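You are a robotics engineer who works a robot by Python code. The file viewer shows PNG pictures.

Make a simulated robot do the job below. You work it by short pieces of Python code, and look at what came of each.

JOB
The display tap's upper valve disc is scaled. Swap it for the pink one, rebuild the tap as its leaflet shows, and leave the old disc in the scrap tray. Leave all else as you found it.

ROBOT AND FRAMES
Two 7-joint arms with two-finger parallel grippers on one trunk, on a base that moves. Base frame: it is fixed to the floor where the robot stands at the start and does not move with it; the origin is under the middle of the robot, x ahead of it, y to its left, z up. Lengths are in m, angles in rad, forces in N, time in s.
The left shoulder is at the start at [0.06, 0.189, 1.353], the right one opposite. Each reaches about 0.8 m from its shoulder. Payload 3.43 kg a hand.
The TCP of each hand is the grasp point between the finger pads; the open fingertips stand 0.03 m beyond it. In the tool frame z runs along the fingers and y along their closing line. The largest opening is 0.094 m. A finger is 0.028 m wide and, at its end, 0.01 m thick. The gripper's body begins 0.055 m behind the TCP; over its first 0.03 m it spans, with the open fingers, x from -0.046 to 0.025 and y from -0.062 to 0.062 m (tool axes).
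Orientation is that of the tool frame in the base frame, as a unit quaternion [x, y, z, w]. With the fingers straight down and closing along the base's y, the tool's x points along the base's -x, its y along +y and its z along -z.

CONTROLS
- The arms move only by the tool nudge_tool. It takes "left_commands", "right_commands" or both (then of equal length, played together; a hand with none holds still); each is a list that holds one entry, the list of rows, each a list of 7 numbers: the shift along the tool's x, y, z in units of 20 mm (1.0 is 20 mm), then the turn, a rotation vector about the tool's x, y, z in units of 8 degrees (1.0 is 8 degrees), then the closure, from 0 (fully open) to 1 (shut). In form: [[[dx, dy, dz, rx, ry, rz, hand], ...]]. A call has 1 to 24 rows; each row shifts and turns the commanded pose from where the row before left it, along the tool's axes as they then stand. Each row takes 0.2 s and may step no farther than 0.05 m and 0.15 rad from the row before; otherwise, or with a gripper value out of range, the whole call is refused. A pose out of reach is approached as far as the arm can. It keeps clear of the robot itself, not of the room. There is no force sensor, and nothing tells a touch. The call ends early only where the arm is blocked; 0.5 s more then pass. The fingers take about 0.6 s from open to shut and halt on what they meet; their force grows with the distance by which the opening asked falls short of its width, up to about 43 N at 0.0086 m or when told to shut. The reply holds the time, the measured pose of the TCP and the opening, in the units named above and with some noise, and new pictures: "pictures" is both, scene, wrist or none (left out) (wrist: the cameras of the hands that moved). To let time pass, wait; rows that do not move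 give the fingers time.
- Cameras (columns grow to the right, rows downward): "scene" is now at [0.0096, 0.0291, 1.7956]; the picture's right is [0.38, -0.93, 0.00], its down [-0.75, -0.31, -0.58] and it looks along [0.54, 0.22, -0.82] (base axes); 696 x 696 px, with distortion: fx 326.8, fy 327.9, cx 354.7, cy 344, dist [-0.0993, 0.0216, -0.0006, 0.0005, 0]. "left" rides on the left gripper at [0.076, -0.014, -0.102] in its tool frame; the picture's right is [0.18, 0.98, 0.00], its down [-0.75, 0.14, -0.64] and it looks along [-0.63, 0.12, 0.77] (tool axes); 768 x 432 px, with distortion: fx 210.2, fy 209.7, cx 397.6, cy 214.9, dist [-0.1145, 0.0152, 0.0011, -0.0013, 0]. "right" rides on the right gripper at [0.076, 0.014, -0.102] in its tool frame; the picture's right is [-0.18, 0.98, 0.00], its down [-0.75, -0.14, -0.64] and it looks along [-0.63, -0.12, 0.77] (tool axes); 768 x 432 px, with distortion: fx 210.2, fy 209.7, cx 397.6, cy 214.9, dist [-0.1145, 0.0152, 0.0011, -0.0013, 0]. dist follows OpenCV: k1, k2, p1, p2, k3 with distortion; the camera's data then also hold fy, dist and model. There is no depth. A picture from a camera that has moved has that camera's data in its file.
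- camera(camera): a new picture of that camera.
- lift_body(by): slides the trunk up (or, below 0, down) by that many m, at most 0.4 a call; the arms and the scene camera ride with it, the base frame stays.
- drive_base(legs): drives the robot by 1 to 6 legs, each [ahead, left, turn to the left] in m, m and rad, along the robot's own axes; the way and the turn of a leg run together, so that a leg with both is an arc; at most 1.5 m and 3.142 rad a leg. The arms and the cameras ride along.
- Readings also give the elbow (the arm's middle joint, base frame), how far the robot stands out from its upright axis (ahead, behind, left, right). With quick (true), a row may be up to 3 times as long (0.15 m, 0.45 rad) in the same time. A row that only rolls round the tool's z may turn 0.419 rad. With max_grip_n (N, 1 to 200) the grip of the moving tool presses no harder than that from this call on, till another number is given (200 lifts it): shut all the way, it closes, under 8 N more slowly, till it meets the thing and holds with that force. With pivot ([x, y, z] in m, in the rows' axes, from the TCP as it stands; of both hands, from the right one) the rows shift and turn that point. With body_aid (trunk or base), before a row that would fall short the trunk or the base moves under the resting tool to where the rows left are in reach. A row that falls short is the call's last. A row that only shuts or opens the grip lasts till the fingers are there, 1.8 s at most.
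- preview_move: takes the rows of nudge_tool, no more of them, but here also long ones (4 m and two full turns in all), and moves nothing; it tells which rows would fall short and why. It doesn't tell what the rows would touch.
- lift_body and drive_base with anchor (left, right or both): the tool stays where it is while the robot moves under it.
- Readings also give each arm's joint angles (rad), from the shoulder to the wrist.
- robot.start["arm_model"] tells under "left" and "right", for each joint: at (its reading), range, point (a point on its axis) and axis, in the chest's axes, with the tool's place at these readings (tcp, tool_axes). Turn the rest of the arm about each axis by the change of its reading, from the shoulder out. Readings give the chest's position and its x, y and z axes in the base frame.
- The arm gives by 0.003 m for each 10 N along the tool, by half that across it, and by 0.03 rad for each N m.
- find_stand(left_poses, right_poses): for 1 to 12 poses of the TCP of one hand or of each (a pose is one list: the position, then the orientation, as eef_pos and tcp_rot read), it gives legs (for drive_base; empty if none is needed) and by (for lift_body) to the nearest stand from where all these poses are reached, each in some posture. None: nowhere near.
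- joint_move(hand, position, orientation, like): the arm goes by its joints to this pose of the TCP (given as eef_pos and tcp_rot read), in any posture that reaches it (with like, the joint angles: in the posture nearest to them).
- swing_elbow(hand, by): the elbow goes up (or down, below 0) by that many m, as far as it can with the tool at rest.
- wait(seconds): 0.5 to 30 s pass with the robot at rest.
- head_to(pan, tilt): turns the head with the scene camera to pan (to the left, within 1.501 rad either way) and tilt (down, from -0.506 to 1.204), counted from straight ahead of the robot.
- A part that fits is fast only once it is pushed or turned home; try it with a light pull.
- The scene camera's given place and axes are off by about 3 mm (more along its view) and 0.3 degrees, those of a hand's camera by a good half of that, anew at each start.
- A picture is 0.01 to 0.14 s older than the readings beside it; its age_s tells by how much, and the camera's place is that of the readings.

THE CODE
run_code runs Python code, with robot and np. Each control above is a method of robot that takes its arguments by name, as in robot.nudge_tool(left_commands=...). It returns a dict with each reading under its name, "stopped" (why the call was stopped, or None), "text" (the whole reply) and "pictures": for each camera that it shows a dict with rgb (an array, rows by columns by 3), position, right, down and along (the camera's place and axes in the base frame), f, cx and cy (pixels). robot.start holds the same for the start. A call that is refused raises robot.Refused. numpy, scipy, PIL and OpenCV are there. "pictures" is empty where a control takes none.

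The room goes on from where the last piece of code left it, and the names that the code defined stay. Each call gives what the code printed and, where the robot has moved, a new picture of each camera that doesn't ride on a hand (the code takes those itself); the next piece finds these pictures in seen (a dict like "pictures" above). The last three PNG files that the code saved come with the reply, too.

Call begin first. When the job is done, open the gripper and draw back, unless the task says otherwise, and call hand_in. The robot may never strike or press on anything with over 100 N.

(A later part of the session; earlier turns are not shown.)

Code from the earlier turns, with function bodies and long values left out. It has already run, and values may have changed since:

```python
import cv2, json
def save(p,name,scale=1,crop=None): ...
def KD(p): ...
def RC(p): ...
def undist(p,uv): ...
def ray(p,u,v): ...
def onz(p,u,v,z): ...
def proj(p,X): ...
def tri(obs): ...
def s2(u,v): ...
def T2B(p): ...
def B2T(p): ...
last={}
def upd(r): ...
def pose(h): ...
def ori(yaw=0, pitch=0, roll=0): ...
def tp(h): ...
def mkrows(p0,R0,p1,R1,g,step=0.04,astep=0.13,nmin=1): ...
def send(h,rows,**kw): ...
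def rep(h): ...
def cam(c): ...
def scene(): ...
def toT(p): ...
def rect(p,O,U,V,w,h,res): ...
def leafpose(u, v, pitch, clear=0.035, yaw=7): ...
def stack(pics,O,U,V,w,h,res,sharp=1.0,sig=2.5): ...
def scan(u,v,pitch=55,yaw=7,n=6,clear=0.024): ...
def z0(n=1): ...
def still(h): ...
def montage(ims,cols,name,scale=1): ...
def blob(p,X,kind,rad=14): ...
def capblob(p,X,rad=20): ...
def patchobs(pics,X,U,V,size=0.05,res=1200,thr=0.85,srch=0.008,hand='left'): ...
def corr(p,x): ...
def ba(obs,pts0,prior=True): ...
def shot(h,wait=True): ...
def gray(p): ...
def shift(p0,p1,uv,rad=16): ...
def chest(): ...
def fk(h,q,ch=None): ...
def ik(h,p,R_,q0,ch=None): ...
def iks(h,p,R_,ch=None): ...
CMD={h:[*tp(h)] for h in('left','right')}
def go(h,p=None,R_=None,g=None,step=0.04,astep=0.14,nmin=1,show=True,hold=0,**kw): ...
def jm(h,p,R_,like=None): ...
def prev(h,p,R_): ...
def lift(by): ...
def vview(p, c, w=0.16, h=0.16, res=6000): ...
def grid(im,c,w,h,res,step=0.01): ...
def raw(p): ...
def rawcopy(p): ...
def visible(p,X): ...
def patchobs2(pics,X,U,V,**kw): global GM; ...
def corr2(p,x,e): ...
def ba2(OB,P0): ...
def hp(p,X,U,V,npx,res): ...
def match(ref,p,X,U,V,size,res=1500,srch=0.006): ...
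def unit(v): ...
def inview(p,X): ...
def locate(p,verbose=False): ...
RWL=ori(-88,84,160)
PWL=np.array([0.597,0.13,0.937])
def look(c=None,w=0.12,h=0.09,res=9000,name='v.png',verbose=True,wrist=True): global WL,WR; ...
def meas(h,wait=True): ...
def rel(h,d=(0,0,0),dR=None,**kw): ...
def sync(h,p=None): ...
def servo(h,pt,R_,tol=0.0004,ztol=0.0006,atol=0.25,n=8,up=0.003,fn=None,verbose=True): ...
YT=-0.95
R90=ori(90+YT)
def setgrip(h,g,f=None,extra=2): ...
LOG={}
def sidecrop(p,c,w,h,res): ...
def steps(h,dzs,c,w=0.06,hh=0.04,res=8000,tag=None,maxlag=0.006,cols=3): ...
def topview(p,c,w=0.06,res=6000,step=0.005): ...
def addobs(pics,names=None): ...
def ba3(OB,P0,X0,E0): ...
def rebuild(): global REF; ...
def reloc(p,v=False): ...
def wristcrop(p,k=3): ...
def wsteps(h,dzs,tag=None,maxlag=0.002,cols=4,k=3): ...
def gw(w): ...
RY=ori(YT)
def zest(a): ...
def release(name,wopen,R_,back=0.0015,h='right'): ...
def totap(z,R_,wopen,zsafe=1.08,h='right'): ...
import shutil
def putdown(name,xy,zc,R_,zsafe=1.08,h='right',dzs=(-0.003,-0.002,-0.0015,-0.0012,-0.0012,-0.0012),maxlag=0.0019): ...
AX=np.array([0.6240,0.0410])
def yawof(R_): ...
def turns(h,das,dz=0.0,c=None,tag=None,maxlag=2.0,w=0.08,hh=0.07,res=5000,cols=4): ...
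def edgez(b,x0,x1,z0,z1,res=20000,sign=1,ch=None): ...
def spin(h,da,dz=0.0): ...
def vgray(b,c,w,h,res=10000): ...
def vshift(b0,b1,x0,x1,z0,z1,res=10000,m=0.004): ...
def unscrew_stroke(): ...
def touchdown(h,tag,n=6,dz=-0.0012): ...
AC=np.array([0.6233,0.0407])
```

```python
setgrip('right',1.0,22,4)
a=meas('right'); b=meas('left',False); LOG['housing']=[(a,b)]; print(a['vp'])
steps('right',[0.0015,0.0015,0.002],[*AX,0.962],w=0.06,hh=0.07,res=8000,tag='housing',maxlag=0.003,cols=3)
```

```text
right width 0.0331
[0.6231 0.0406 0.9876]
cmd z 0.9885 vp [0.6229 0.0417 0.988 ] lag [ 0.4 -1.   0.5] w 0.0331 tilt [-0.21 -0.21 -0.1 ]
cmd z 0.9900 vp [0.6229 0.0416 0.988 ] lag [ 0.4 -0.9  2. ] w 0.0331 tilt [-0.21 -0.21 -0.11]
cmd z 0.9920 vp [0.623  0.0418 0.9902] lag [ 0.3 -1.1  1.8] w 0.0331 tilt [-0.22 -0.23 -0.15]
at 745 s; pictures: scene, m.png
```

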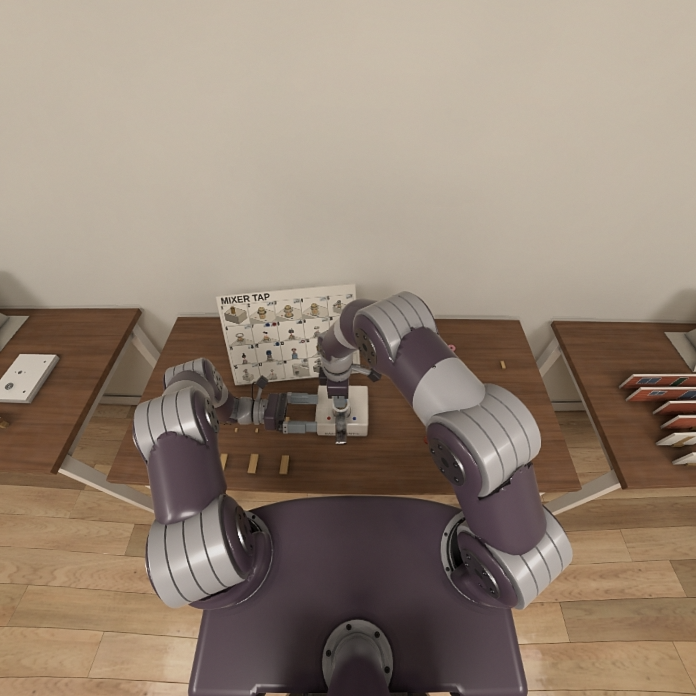

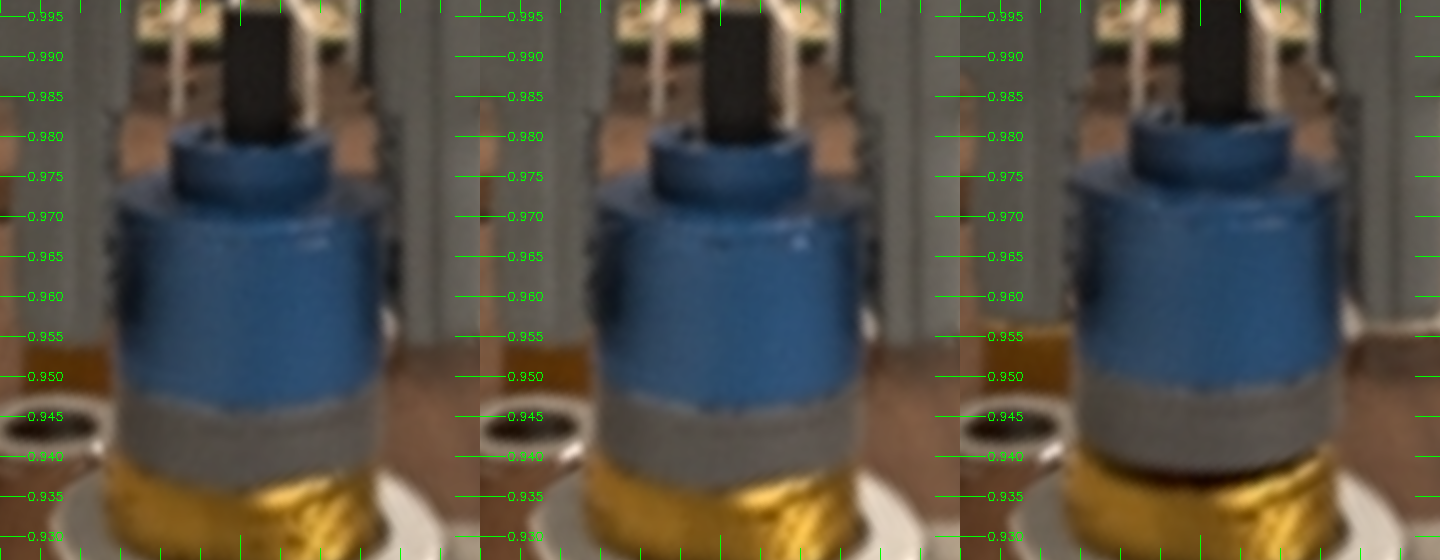

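```python
ims=[]
for d in [(0.0005,-0.0010,0),(0.0003,-0.0006,0),(0,0.0005,0)]:
    rel('right',d,nmin=2); a=meas('right'); b=meas('left',False); print(a['vp'],CMD['right'][0]); ims.append(sidecrop(b,[*AX,0.962],0.06,0.07,8000)); LOG['housing'].append((a,b))
montage(ims,3,'m.png')
```

```text
[0.6232 0.0408 0.9905] [0.6238 0.0397 0.992 ]
[0.6234 0.0401 0.9906] [0.6241 0.0391 0.992 ]
[0.6234 0.04   0.9916] [0.6241 0.0396 0.992 ]
at 748 s; pictures: scene, m.png
```

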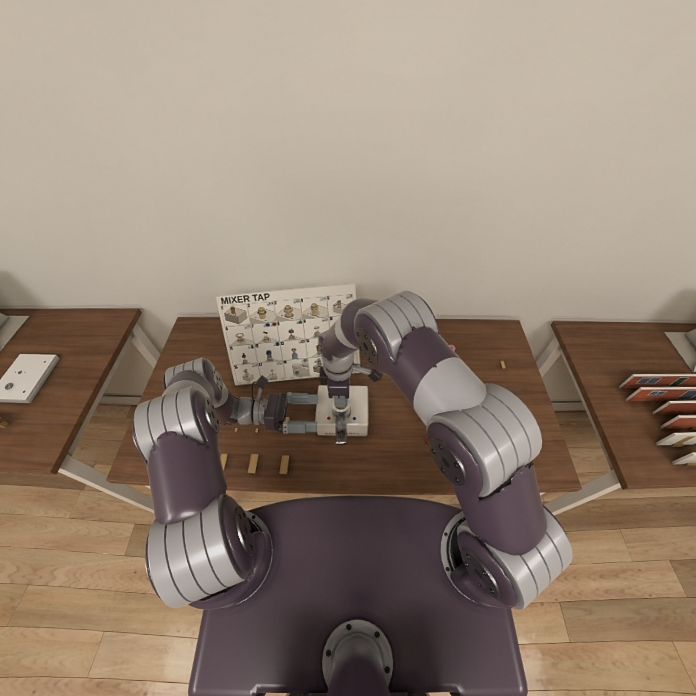

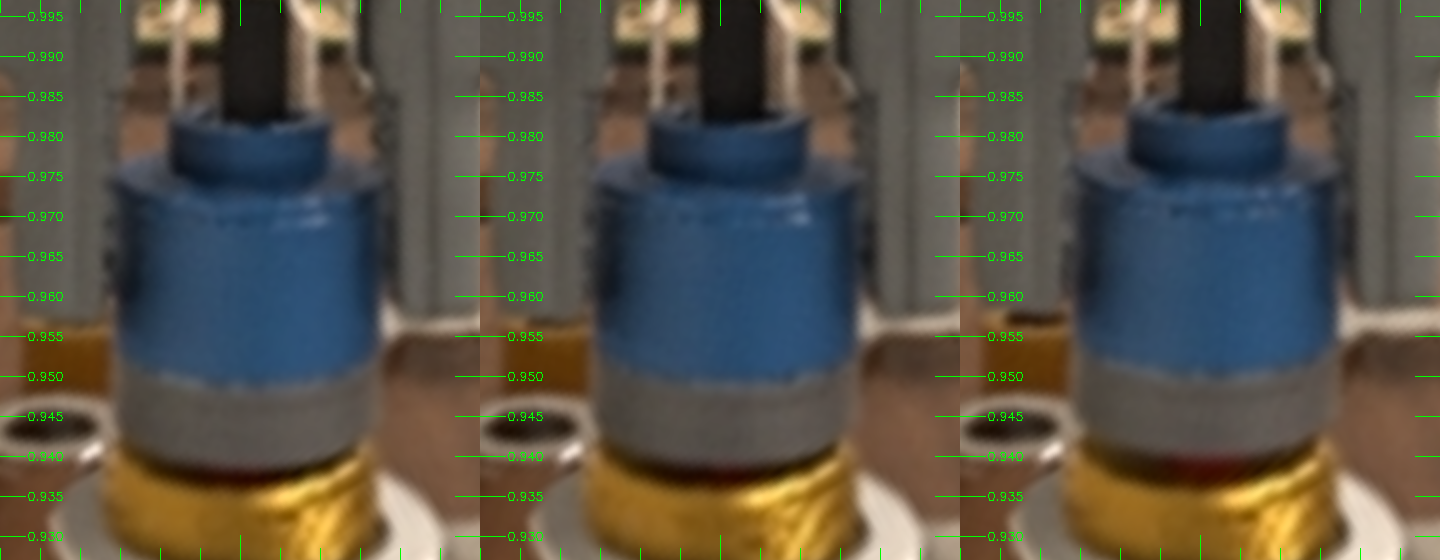

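```python
rel('right',(0,0.0005,0))
steps('right',[-0.002,-0.002,-0.0015,-0.0012],[*AX,0.962],w=0.06,hh=0.07,res=7000,tag='housing',maxlag=0.003,cols=4)
```

```text
cmd z 0.9900 vp [0.624  0.0401 0.9898] lag [ 0.1 -0.   0.2] w 0.0331 tilt [-0.16 -0.12 -0.1 ]
cmd z 0.9880 vp [0.6241 0.0402 0.9876] lag [ 0.  -0.1  0.4] w 0.0331 tilt [-0.19 -0.14 -0.11]
cmd z 0.9865 vp [0.6242 0.0403 0.9873] lag [-0.1 -0.2 -0.8] w 0.0331 tilt [-0.18 -0.07 -0.1 ]
cmd z 0.9853 vp [0.6244 0.0404 0.9872] lag [-0.3 -0.3 -1.9] w 0.0331 tilt [-0.18 -0.03 -0.09]
at 753 s; pictures: scene, m.png
```

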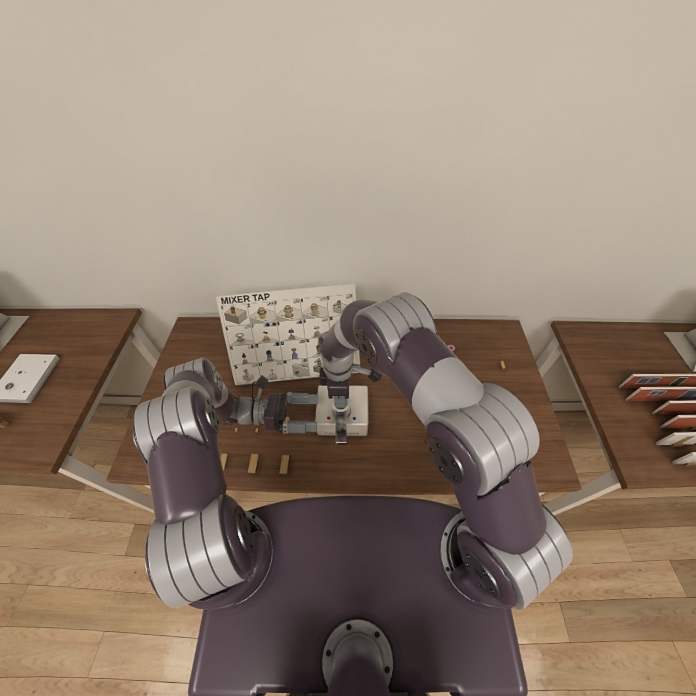

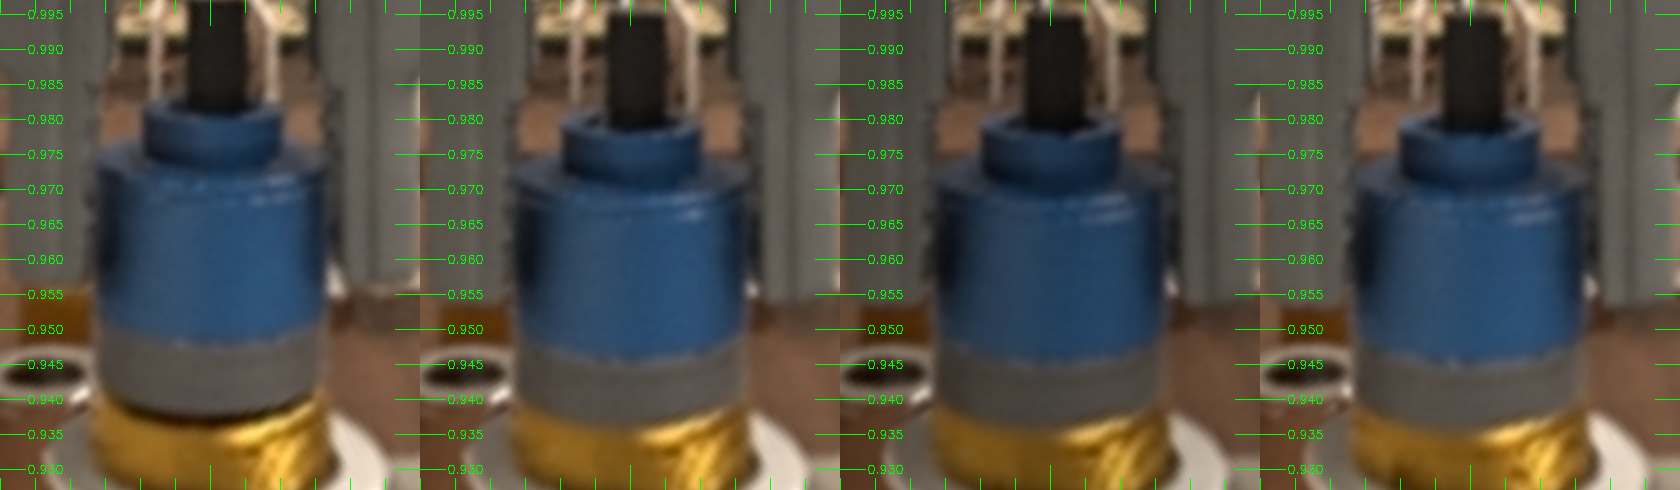

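```python
rel('right',(0,0,0.0015),nmin=2)
for roll in (180,176,172):
  for yw in (-90+YT,-95):
    R_=ori(yw,90,roll); q,e=ik('left',np.array([0.6235,0.063,1.009]),R_,last['left_joint angles']); print(roll,yw,q.round(2),round(e,4))
RH=ori(-90+YT,90,176)
print(prev('left',[0.6235,0.16,1.015],RH))
print(last['left_joint angles'],last['chest position'])
```

```text
180 -90.95 [ 0.2   1.2   0.65  1.01 -1.78 -1.63 -2.88] 0.0
180 -95 [ 0.19  1.24  0.61  0.97 -1.84 -1.66 -2.84] 0.0
176 -90.95 [ 0.2   1.21  0.64  1.02 -1.78 -1.63 -2.81] 0.0
176 -95 [ 0.19  1.24  0.61  0.98 -1.84 -1.66 -2.77] 0.0
172 -90.95 [ 0.2   1.21  0.63  1.03 -1.78 -1.63 -2.74] 0.0
172 -95 [ 0.19  1.25  0.6   0.98 -1.84 -1.66 -2.7 ] 0.0
every row is in reach
[0.396, 1.368, 0.606, 0.962, -1.948, -1.539, -2.601] [0.1731, 0.0527, 1.2813]
at 753 s; pictures: scene
```

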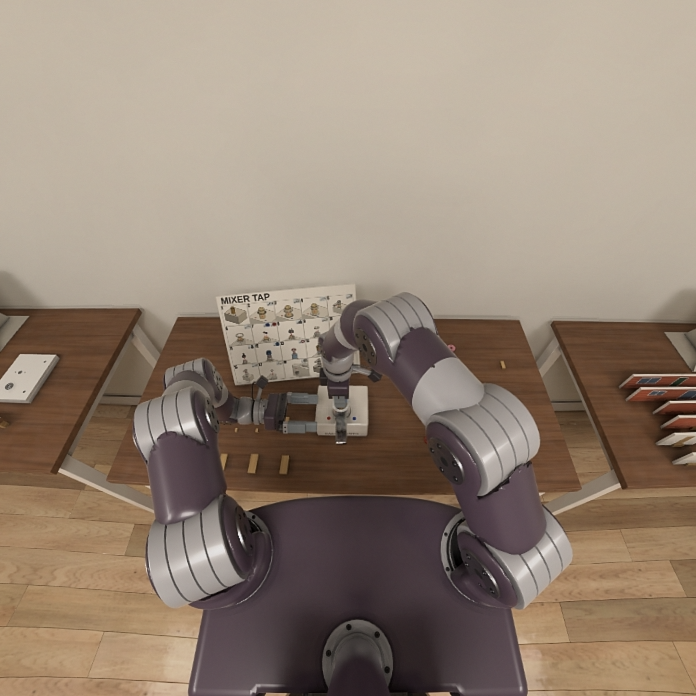

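```python
setgrip('right',gw(0.050),None,3)
RH=ori(-90+YT,90,179)
sync('left')
go('left',[0.60,0.16,0.95],g=0.0)
go('left',[0.6235,0.16,1.016],RH); setgrip('left',1.0,20,3)
a=sync('left'); print(a['nf'],a['vp'])
go('left',[0.6235,0.11,1.016],RH)
a=meas('left'); b=meas('right',False); print(a['vp'],a['nf'],a['tp'],b['vp'])
save(a,'l.png',1.5); save(b,'r.png',3,(240,60,540,280))
```

```text
right width 0.0498
left at [0.6011 0.1572 0.9494] err mm [ 1.1 -2.8 -0.6] deg [ 0.    0.07 -0.03] w 0.094
left at [0.625  0.1557 1.014 ] err mm [ 1.5 -4.3 -2. ] deg [ 0.07 -0.03 -0.09] w 0.094
left width 0.0002
6 [0.6241 0.1566 1.0148]
left at [0.6255 0.1101 1.0159] err mm [ 2.   0.1 -0.1] deg [ 0.04 -0.25 -0.09] w 0.0002
[0.6264 0.1098 1.0158] 3 [0.6256 0.1099 1.0159] [0.6243 0.0405 0.9863]
at 765 s; pictures: scene, l.png, r.png
```

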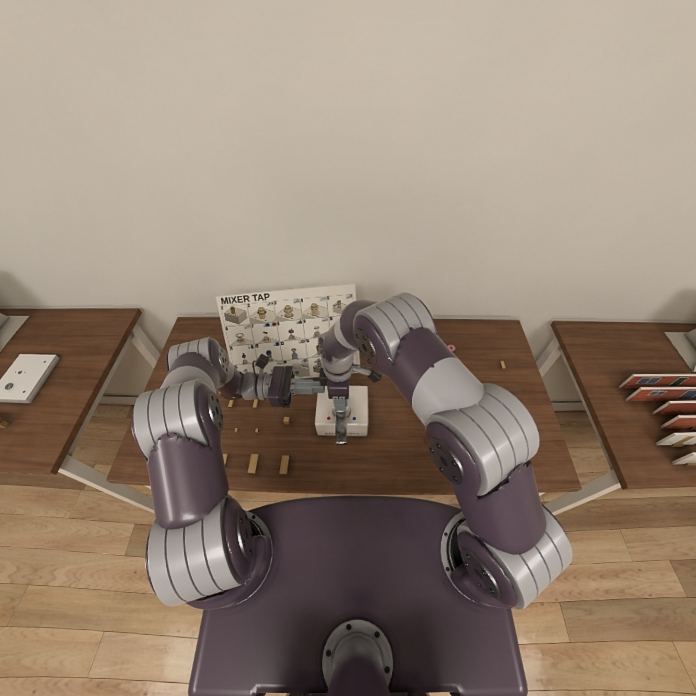

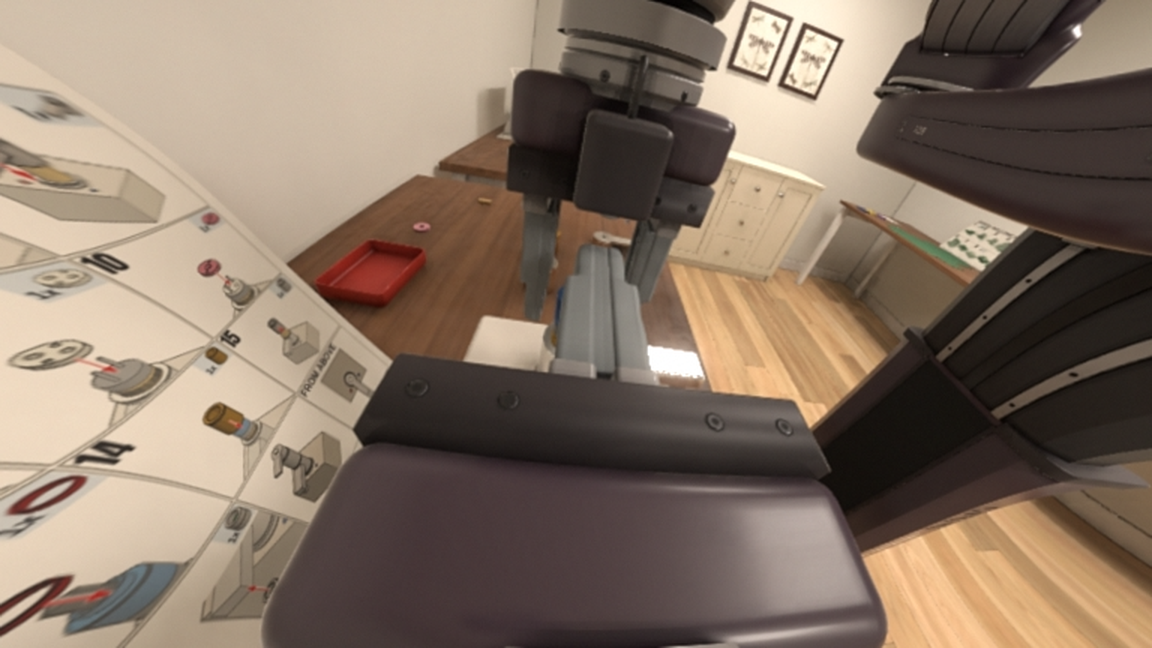

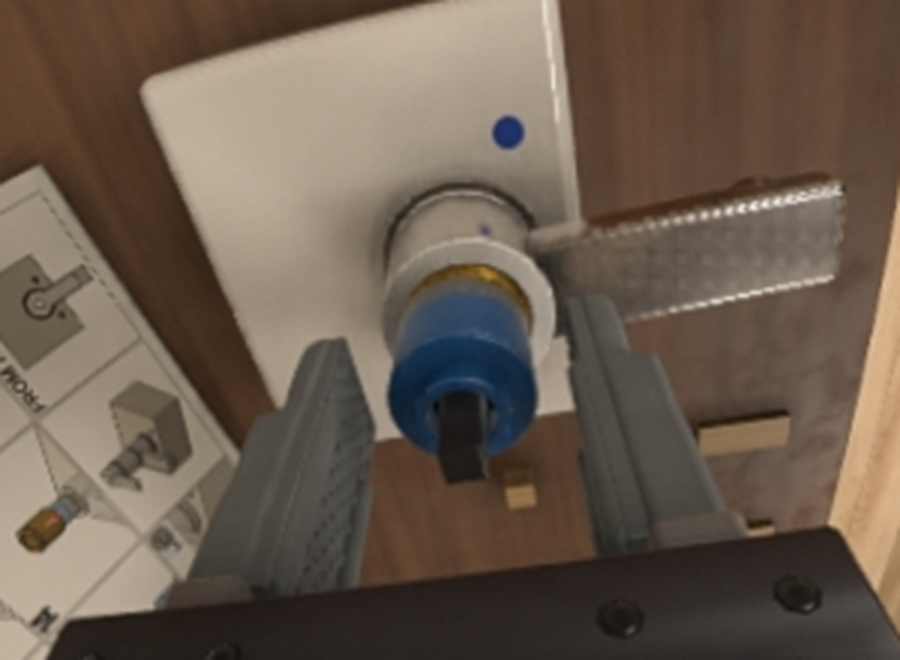

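```python
sync('left',a)
go('left',[0.6235,0.10,1.0135],RH,nmin=2); a=sync('left'); print(a['vp'],a['nf'])
go('left',[0.6235,0.080,1.0135],RH,nmin=3); a=sync('left'); print(a['vp'],a['nf'])
go('left',[0.6235,0.064,1.0135],RH,nmin=3)
a=meas('left'); b=meas('right',False); print(a['vp'],a['nf'],a['tp'],b['vp'])
save(a,'l.png',3,(250,20,550,280)); save(b,'r.png',3,(240,60,540,280))
```

```text
left at [0.6219 0.1002 1.0143] err mm [-1.6  0.2  0.8] deg [ 0.04 -0.26  0.14] w 0.0002
[0.6218 0.1007 1.0136] 3
left at [0.6253 0.0787 1.0154] err mm [ 1.8 -1.3  1.9] deg [ 0.01  0.33 -0.09] w 0.0002
[0.6249 0.0793 1.0142] 3
left at [0.623  0.0634 1.0134] err mm [-0.5 -0.6 -0.1] deg [ 0.01  0.33 -0.09] w 0.0002
[0.623  0.0652 1.0145] 2 [0.623  0.0636 1.0135] [0.6243 0.0404 0.9863]
at 769 s; pictures: scene, l.png, r.png
```

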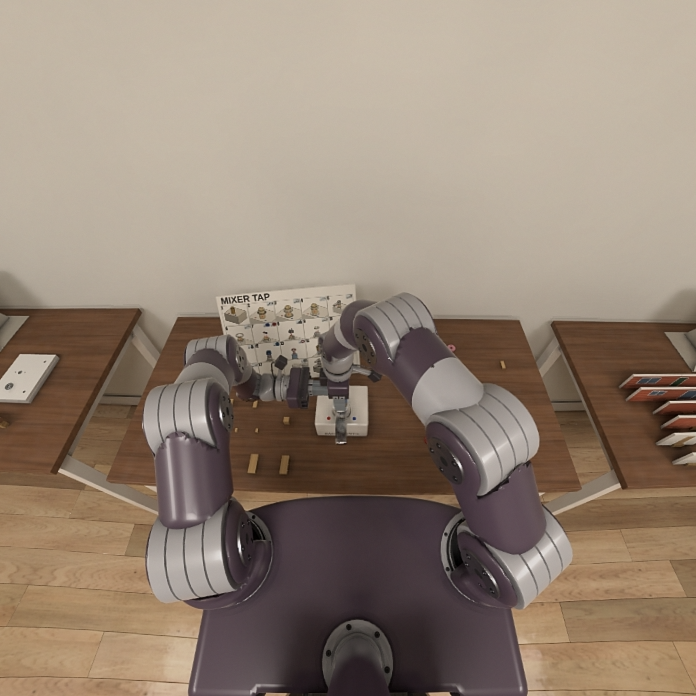

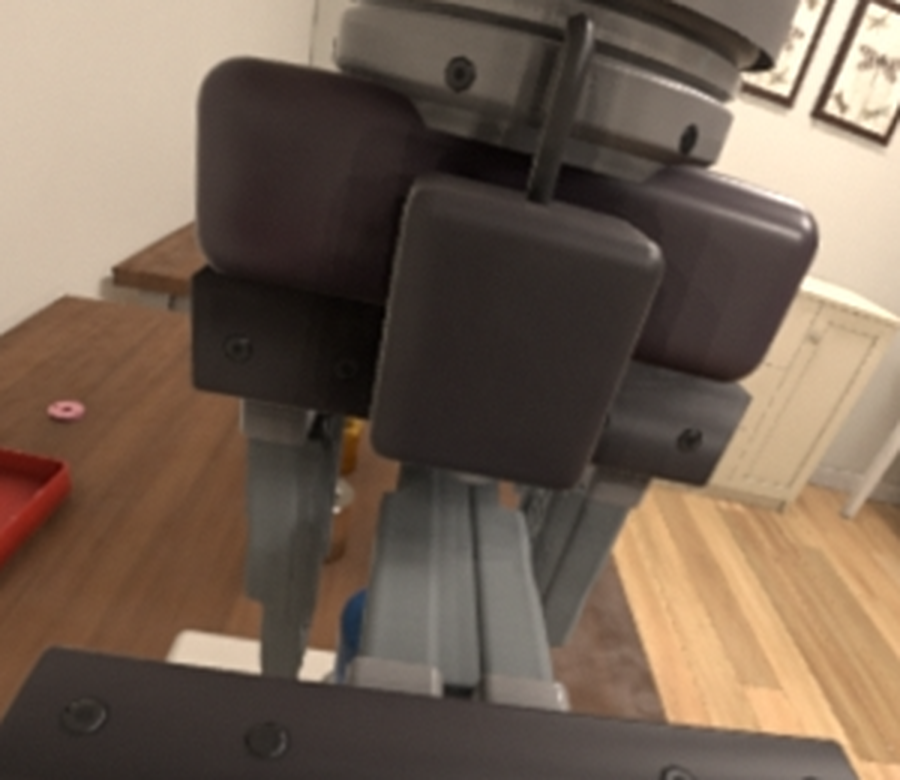

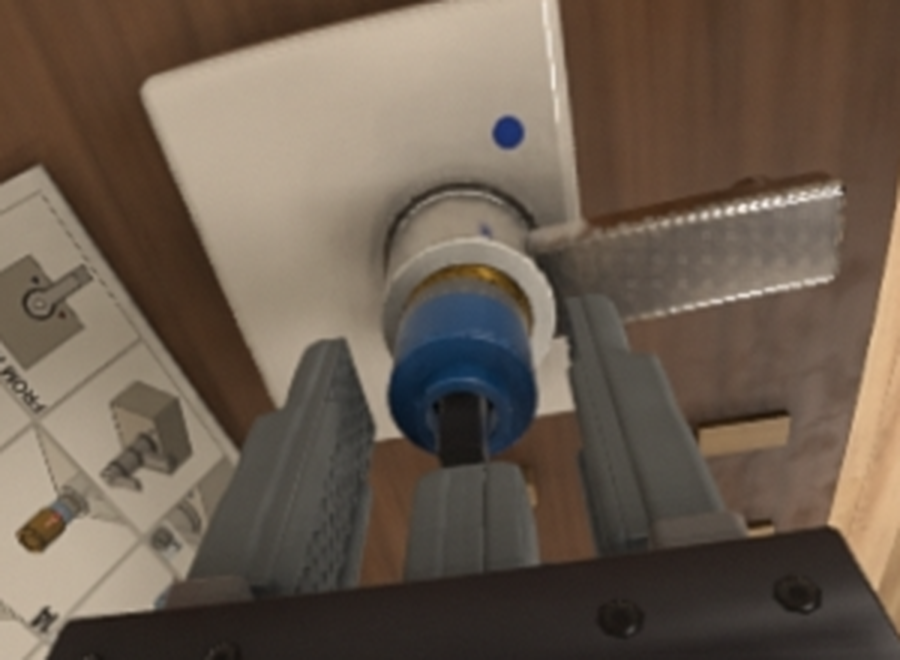

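```python
rel('left',(0.0004,-0.002,0),nmin=2)
b0=meas('right'); ims=[]
for dz in(-0.002,-0.002,-0.0015,-0.0012,-0.0012):
    rel('left',(0,0,dz),nmin=2); a=meas('left'); b=meas('right',False)
    print('cmd %.4f'%CMD['left'][0][2],'vp',a['vp'],'read',a['tp'],'tip px',shift(b0,b,(397,218),10).round(2),'stem/neck',shift(b0,b,(394,195),8).round(2))
    ims.append(wristcrop(b,2))
montage(ims,5,'m.png')
```

```text
Traceback (most recent call last):
  File "code79", line 6, in <module>
    print('cmd %.4f'%CMD['left'][0][2],'vp',a['vp'],'read',a['tp'],'tip px',shift(b0,b,(397,218),10).round(2),'stem/neck',shift(b0,b,(394,195),8).round(2))
                                                                            ~~~~~^^^^^^^^^^^^^^^^^^^
  File "code22", line 6, in shift
    _,W=cv2.findTransformECC(T,gray(p1),W,cv2.MOTION_TRANSLATION,(3,100,1e-7),None,3)
        ~~~~~~~~~~~~~~~~~~~~^^^^^^^^^^^^^^^^^^^^^^^^^^^^^^^^^^^^^^^^^^^^^^^^^^^^^^^^^
cv2.error: OpenCV(4.12.0) /io/opencv/modules/video/src/ecc.cpp:589: error: (-7:Iterations do not converge) The algorithm stopped before its convergence. The correlation is going to be minimized. Images may be uncorrelated or non-overlapped in function 'findTransformECC'
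at 771 s; pictures: scene
```

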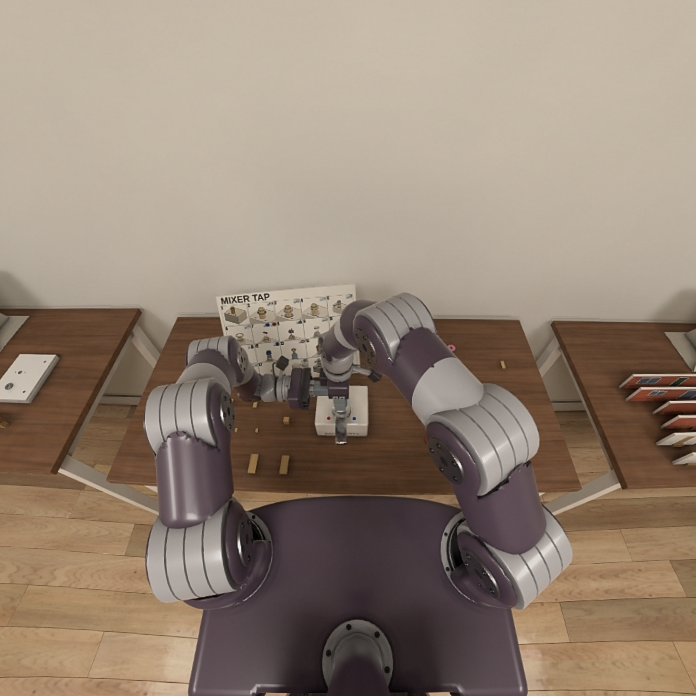

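```python
def shift(p0,p1,uv,rad=16,s=10):
    u,v=np.round(uv).astype(int); T=gray(p0)[v-rad:v+rad+1,u-rad:u+rad+1]
    c=cv2.matchTemplate(gray(p1)[v-rad-s:v+rad+s+1,u-rad-s:u+rad+s+1],T,cv2.TM_CCOEFF_NORMED); j,i=np.unravel_index(c.argmax(),c.shape)
    if i in(0,2*s) or j in(0,2*s): return np.array([i-s,j-s,0.])
    di=.5*(c[j,i-1]-c[j,i+1])/(c[j,i-1]-2*c[j,i]+c[j,i+1]); dj=.5*(c[j-1,i]-c[j+1,i])/(c[j-1,i]-2*c[j,i]+c[j+1,i])
    return np.array([i+di-s,j+dj-s,c.max()])
print(CMD['left'][0],a['vp'],a['tp'],shift(b0,b,(397,216),20).round(2))
ims=[wristcrop(b0,2),wristcrop(b,2)]
for dz in(-0.002,-0.0015,-0.0012):
    rel('left',(0,0,dz),nmin=2); a=meas('left'); b=meas('right',False)
    print('cmd %.4f'%CMD['left'][0][2],'vp',a['vp'],'read',a['tp'],'tip px',shift(b0,b,(397,228),20).round(2))
    ims.append(wristcrop(b,2))
montage(ims,5,'m.png')
```

```text
[0.6239 0.062  1.0115] [0.6232 0.0623 1.0118] [0.6232 0.062  1.0117] [-0.11 -2.68  0.94]
cmd 1.0095 vp [0.6231 0.0628 1.0104] read [0.6231 0.0614 1.01  ] tip px [-0.2  -4.23  0.84]
cmd 1.0080 vp [0.6225 0.0628 1.0088] read [0.6215 0.0627 1.0085] tip px [ 0.89 -6.31  0.79]
cmd 1.0068 vp [0.6229 0.0627 1.0079] read [0.6215 0.0627 1.0082] tip px [ 0.41 -6.44  0.79]
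at 775 s; pictures: scene, m.png
```

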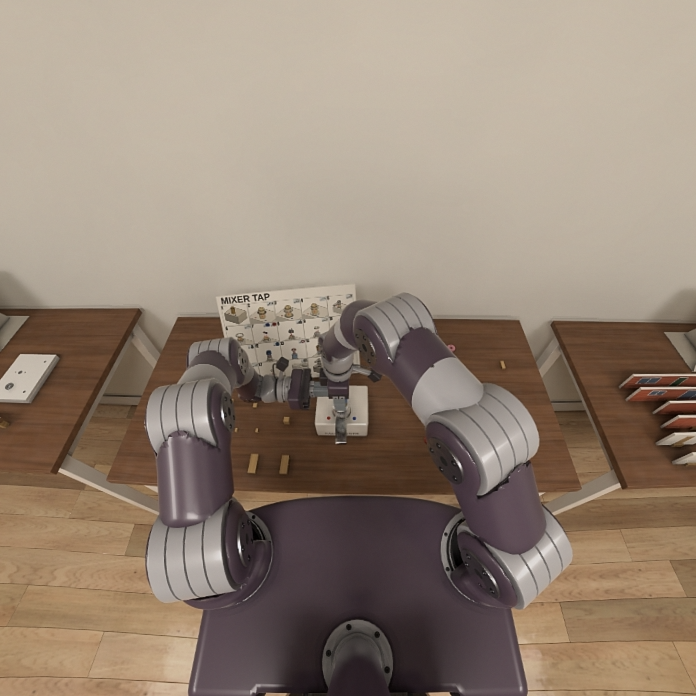

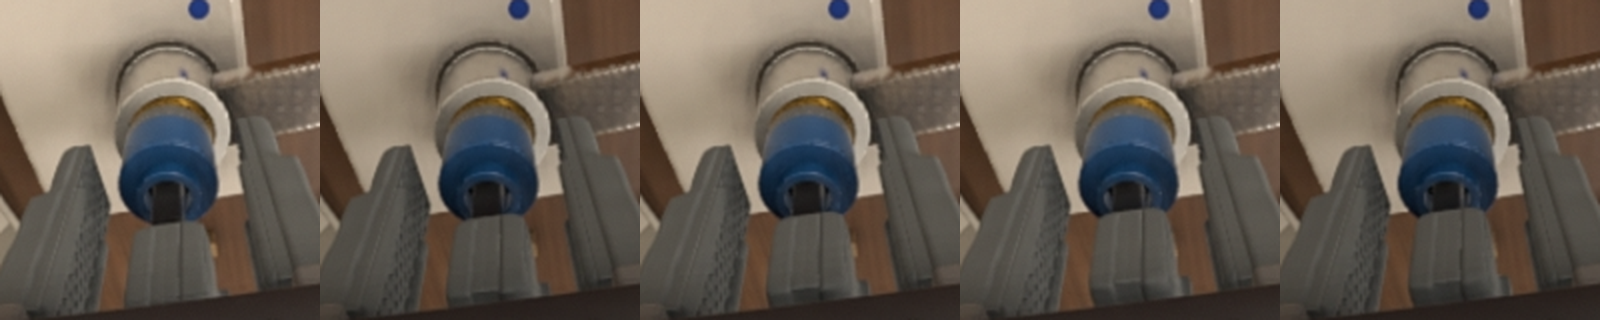

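```python
rel('left',(0,0,-0.0012),nmin=2)
setgrip('right',1.0,35,4)
a=sync('right'); print(a['vp']); b0=a; z0=a['vp'][2]
ims=[wristcrop(a,3)]
for i in range(4):
    rel('right',(0,0,0.0015),nmin=2); a=meas('right'); l=meas('left',False)
    print('cmd +%.1f'%((CMD['right'][0][2]-z0)*1e3),'rise %.1f'%((a['vp'][2]-z0)*1e3),a['vp'],'w',a['w'],'left',l['vp'],l['tp'])
    ims.append(wristcrop(a,3))
    if a['vp'][2]-z0>0.003: break
montage(ims[:1]+ims[-3:],4,'m.png')
```

```text
right width 0.0324
[0.6241 0.0398 0.986 ]
cmd +1.5 rise 0.0 [0.624 0.04  0.986] w 0.0324 left [0.6223 0.0624 1.0087] [0.6215 0.0629 1.0081]
cmd +3.0 rise 3.1 [0.624  0.0405 0.9891] w 0.0324 left [0.6223 0.0626 1.0086] [0.6215 0.063  1.0081]
at 780 s; pictures: scene, m.png
```

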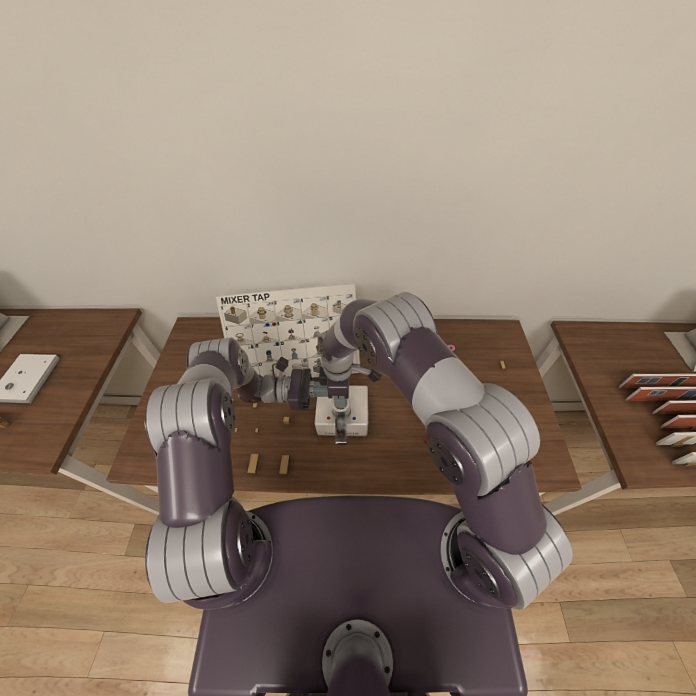

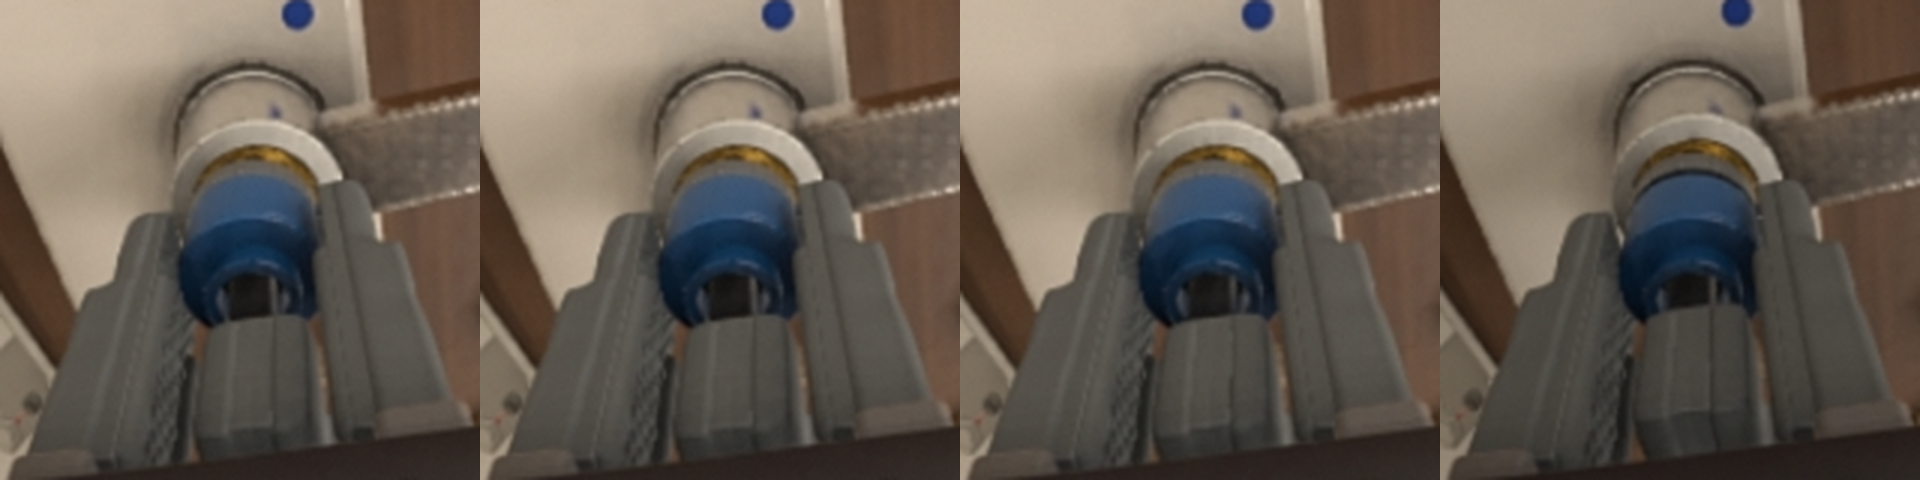

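```python
for i in range(3):
    rel('right',(0,0,0.0027),nmin=2); a=meas('right'); print(a['vp'],CMD['right'][0])
im0=wristcrop(a,3)
rel('left',(0,0,0.003),nmin=2); rel('left',(0,0,0.005),nmin=2)
rel('left',(0,0.02,0),nmin=3); rel('left',(0,0.08,0),nmin=4)
sync('left'); go('left',[0.60,0.16,0.95],RWL,g=0.0)
go('left',PWL,RWL,hold=2); sync('left'); go('left',PWL,RWL)
look([*AX,0.965],0.07,0.08,10000); LOG['housing'].append((WR,WL))
```

```text
[0.6235 0.0401 0.9915] [0.6241 0.0398 0.9917]
[0.6236 0.0406 0.9943] [0.6241 0.0398 0.9944]
[0.6233 0.0404 0.9965] [0.6241 0.0398 0.9971]
left at [0.5992 0.1595 0.9498] err mm [-0.8 -0.5 -0.2] deg [-0.28 -0.37 -0.1 ] w 0.0939
left at [0.5956 0.132  0.9373] err mm [-1.4  2.   0.3] deg [ 0.04 -0.18  0.21] w 0.0939
left at [0.5974 0.13   0.936 ] err mm [ 0.4 -0.  -1. ] deg [ 0.04 -0.18  0.21] w 0.0939
['l30', 'l40', 'red'] off [ 0.09 -0.63 -0.06 -0.08 -0.28 -0.35] sd [0.23 0.23 0.22] rms 0.10400000000000001
['blue', 'l23', 'l30', 'l31', 'l32', 'l33', 'l40', 'l41', 'l42'] off [-0.15 -1.25 -0.71 -0.45  0.02  0.19] sd [0.2  0.18 0.21] rms 0.09200000000000001
right vp [0.6234 0.0404 0.9966] read [0.6236 0.0402 0.996 ] cmd [0.6241 0.0398 0.9971] w 0.0324
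at 791 s; pictures: scene, v.png
```

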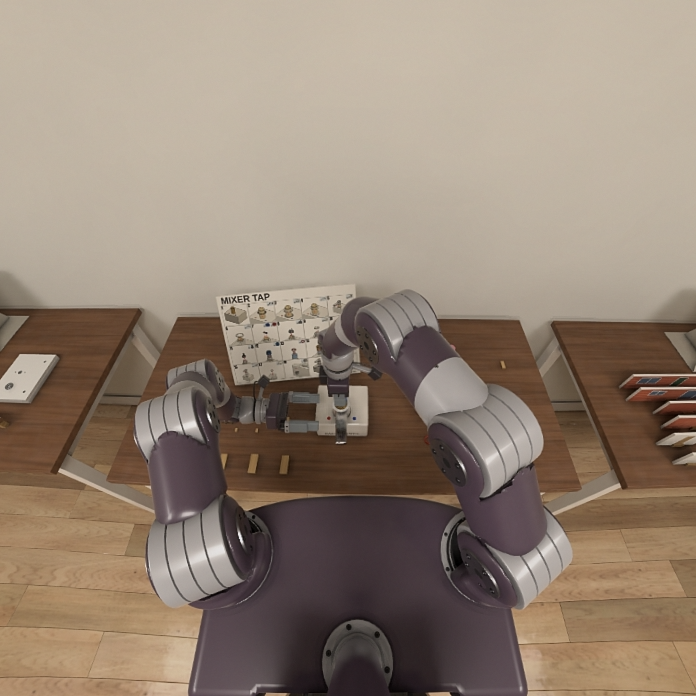

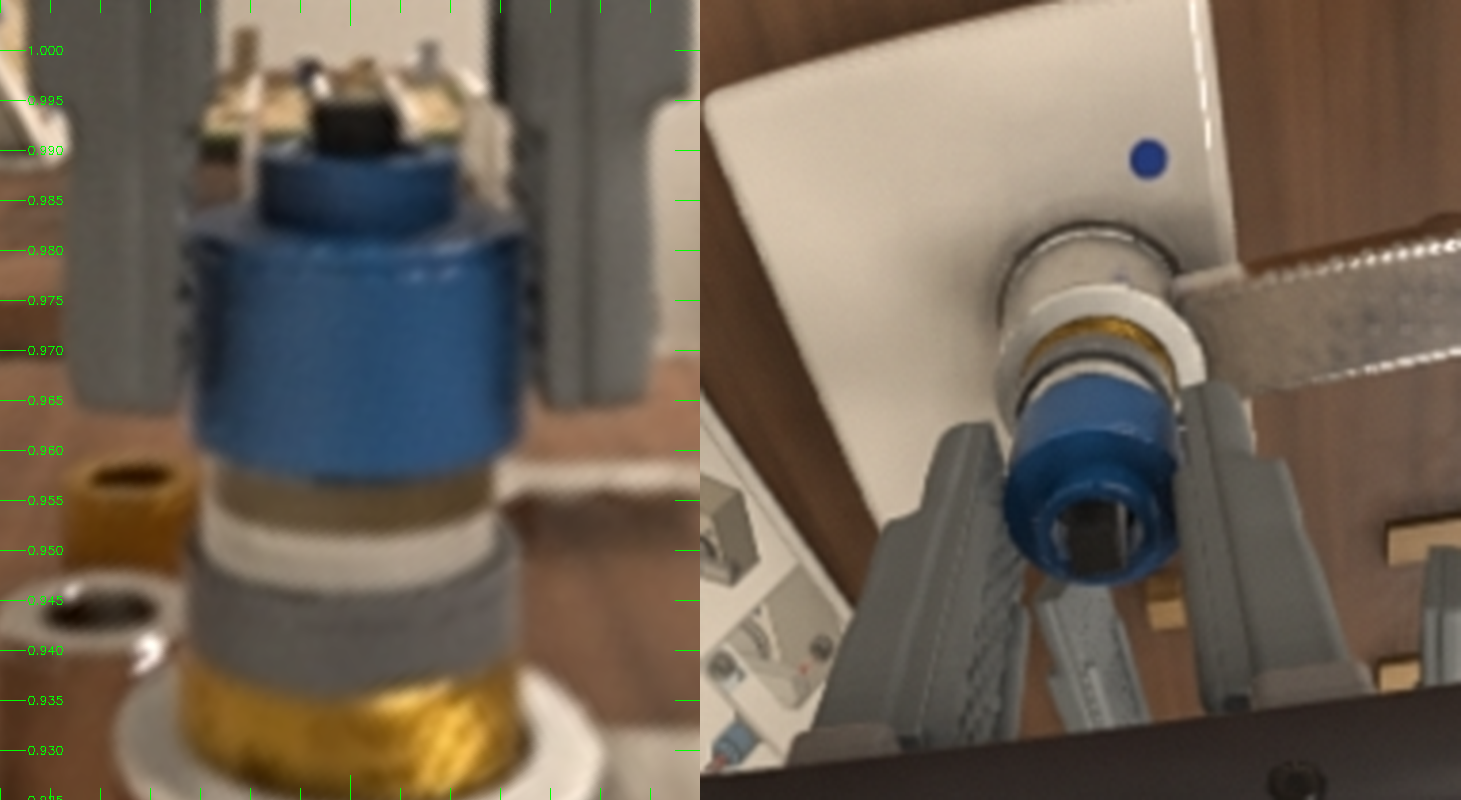

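```python
steps('right',[0.004,0.005,0.008,0.010,0.012],[*AX,0.972],w=0.06,hh=0.08,res=6000,tag='housing',maxlag=0.003,cols=5)
```

```text
cmd z 1.0011 vp [0.6237 0.0404 1.001 ] lag [ 0.4 -0.6  0.1] w 0.0324 tilt [ 0.05  0.11 -0.02]
cmd z 1.0061 vp [0.6241 0.0405 1.0041] lag [-0.  -0.7  2. ] w 0.0324 tilt [ 0.01 -0.02 -0.03]
cmd z 1.0141 vp [0.6233 0.0405 1.0129] lag [ 0.8 -0.7  1.2] w 0.0324 tilt [ 0.04  0.03 -0.03]
cmd z 1.0241 vp [0.6241 0.0406 1.0242] lag [ 0.  -0.8 -0.1] w 0.0324 tilt [-0.01  0.12 -0.01]
cmd z 1.0361 vp [0.6241 0.0408 1.0358] lag [ 0.  -1.   0.3] w 0.0324 tilt [ 0.02  0.02 -0.06]
at 797 s; pictures: scene, m.png
```

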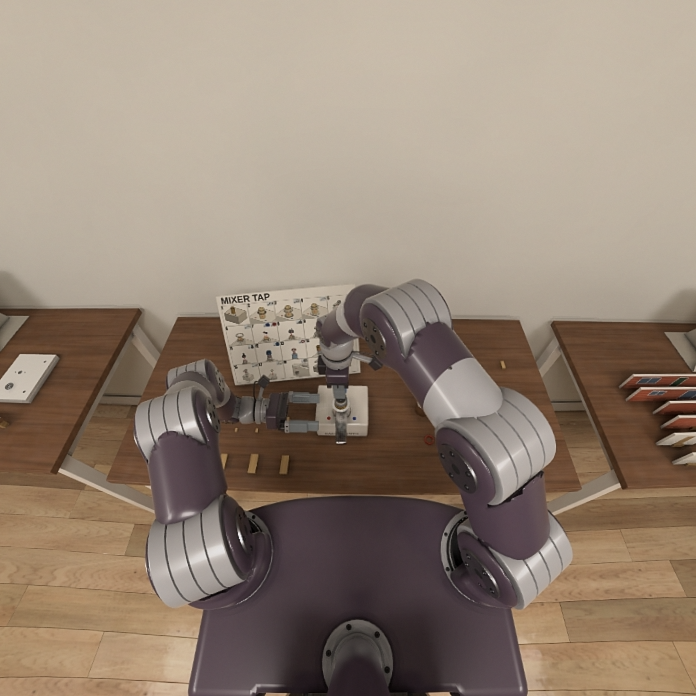

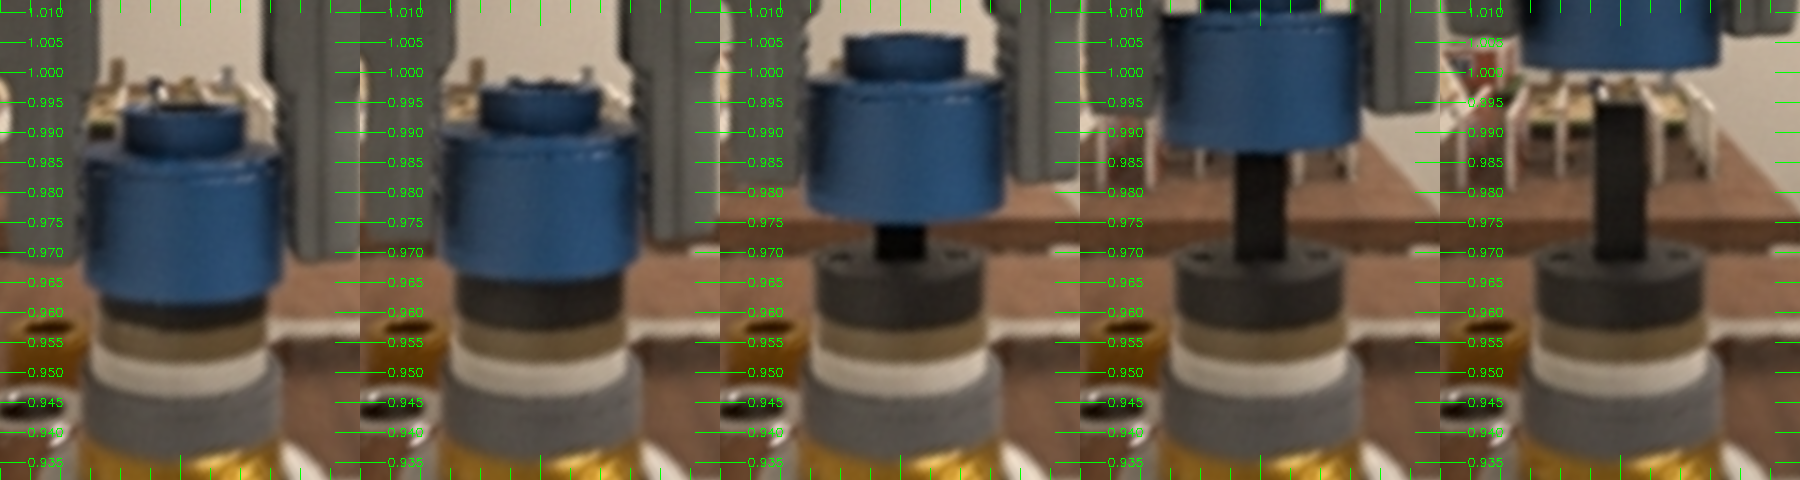

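```python
a=putdown('housing',(0.60,-0.135),0.8342,RY,zsafe=1.06)
```

```text
servo 0 e [ 0.31  0.12 -1.69] deg [-0.42 -0.04  0.19] nf 4
  servo 1 e [-0.26  0.37  0.43] deg [ 0.17 -0.08  0.24] nf 3
cmd z 0.8372 vp [ 0.6011 -0.1359  0.8364] read [ 0.6015 -0.1355  0.8377] lag [-1.1  0.9  0.8] nf 3 w 0.0323 tilt [-0.2   0.01 -0.25]
cmd z 0.8352 vp [ 0.601  -0.1362  0.8346] read [ 0.601  -0.136   0.8356] lag [-1.   1.2  0.6] nf 3 w 0.0323 tilt [-0.18  0.05 -0.22]
cmd z 0.8337 vp [ 0.601  -0.1362  0.8345] read [ 0.6011 -0.1361  0.8356] lag [-1.   1.2 -0.8] nf 3 w 0.0323 tilt [-0.11  0.08 -0.21]
cmd z 0.8325 vp [ 0.601  -0.1362  0.8345] read [ 0.6011 -0.1361  0.8356] lag [-1.   1.2 -2. ] nf 3 w 0.0323 tilt [-0.13  0.09 -0.2 ]
lag limit
at 811 s; pictures: scene, m.png
```

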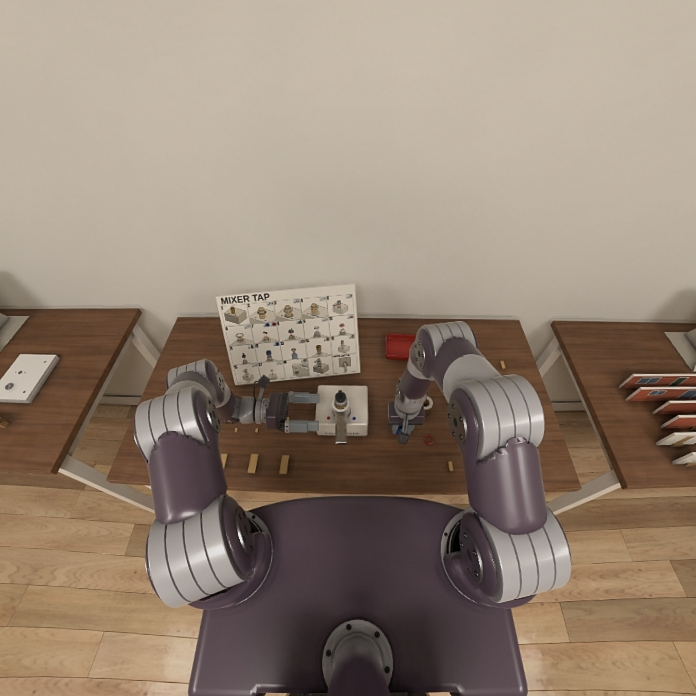

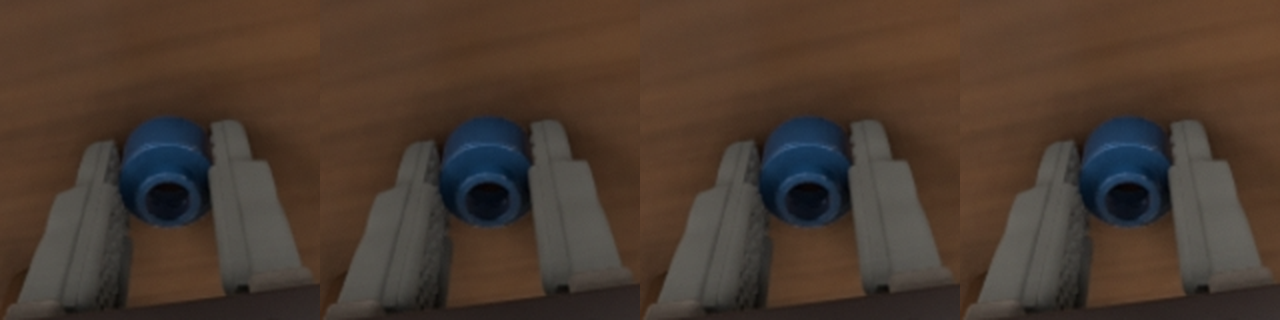

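```python
release('housing',0.050,RY,0.0022)
totap(1.05,R90,0.024)
def overhead(z,zc,n=3,w=0.05,res=12000,c=None):
    c=AX if c is None else c
    ts=[]
    for k in range(n):
        go('right',[c[0]+0.017+0.002*k,c[1]+0.0775-0.008*k,z],R90,show=False); ts.append(meas('right'))
    montage([topview(t,[*c,zc],w,res) for t in ts],3,'m.png'); return ts
ts=overhead(1.035,0.9695); LOG['stemtop']=ts; print([t['nf'] for t in ts])
```

```text
right width 0.0496
housing [ 0.601  -0.136   0.8345]
[11, 11, 10]
at 825 s; pictures: scene, m.png
```

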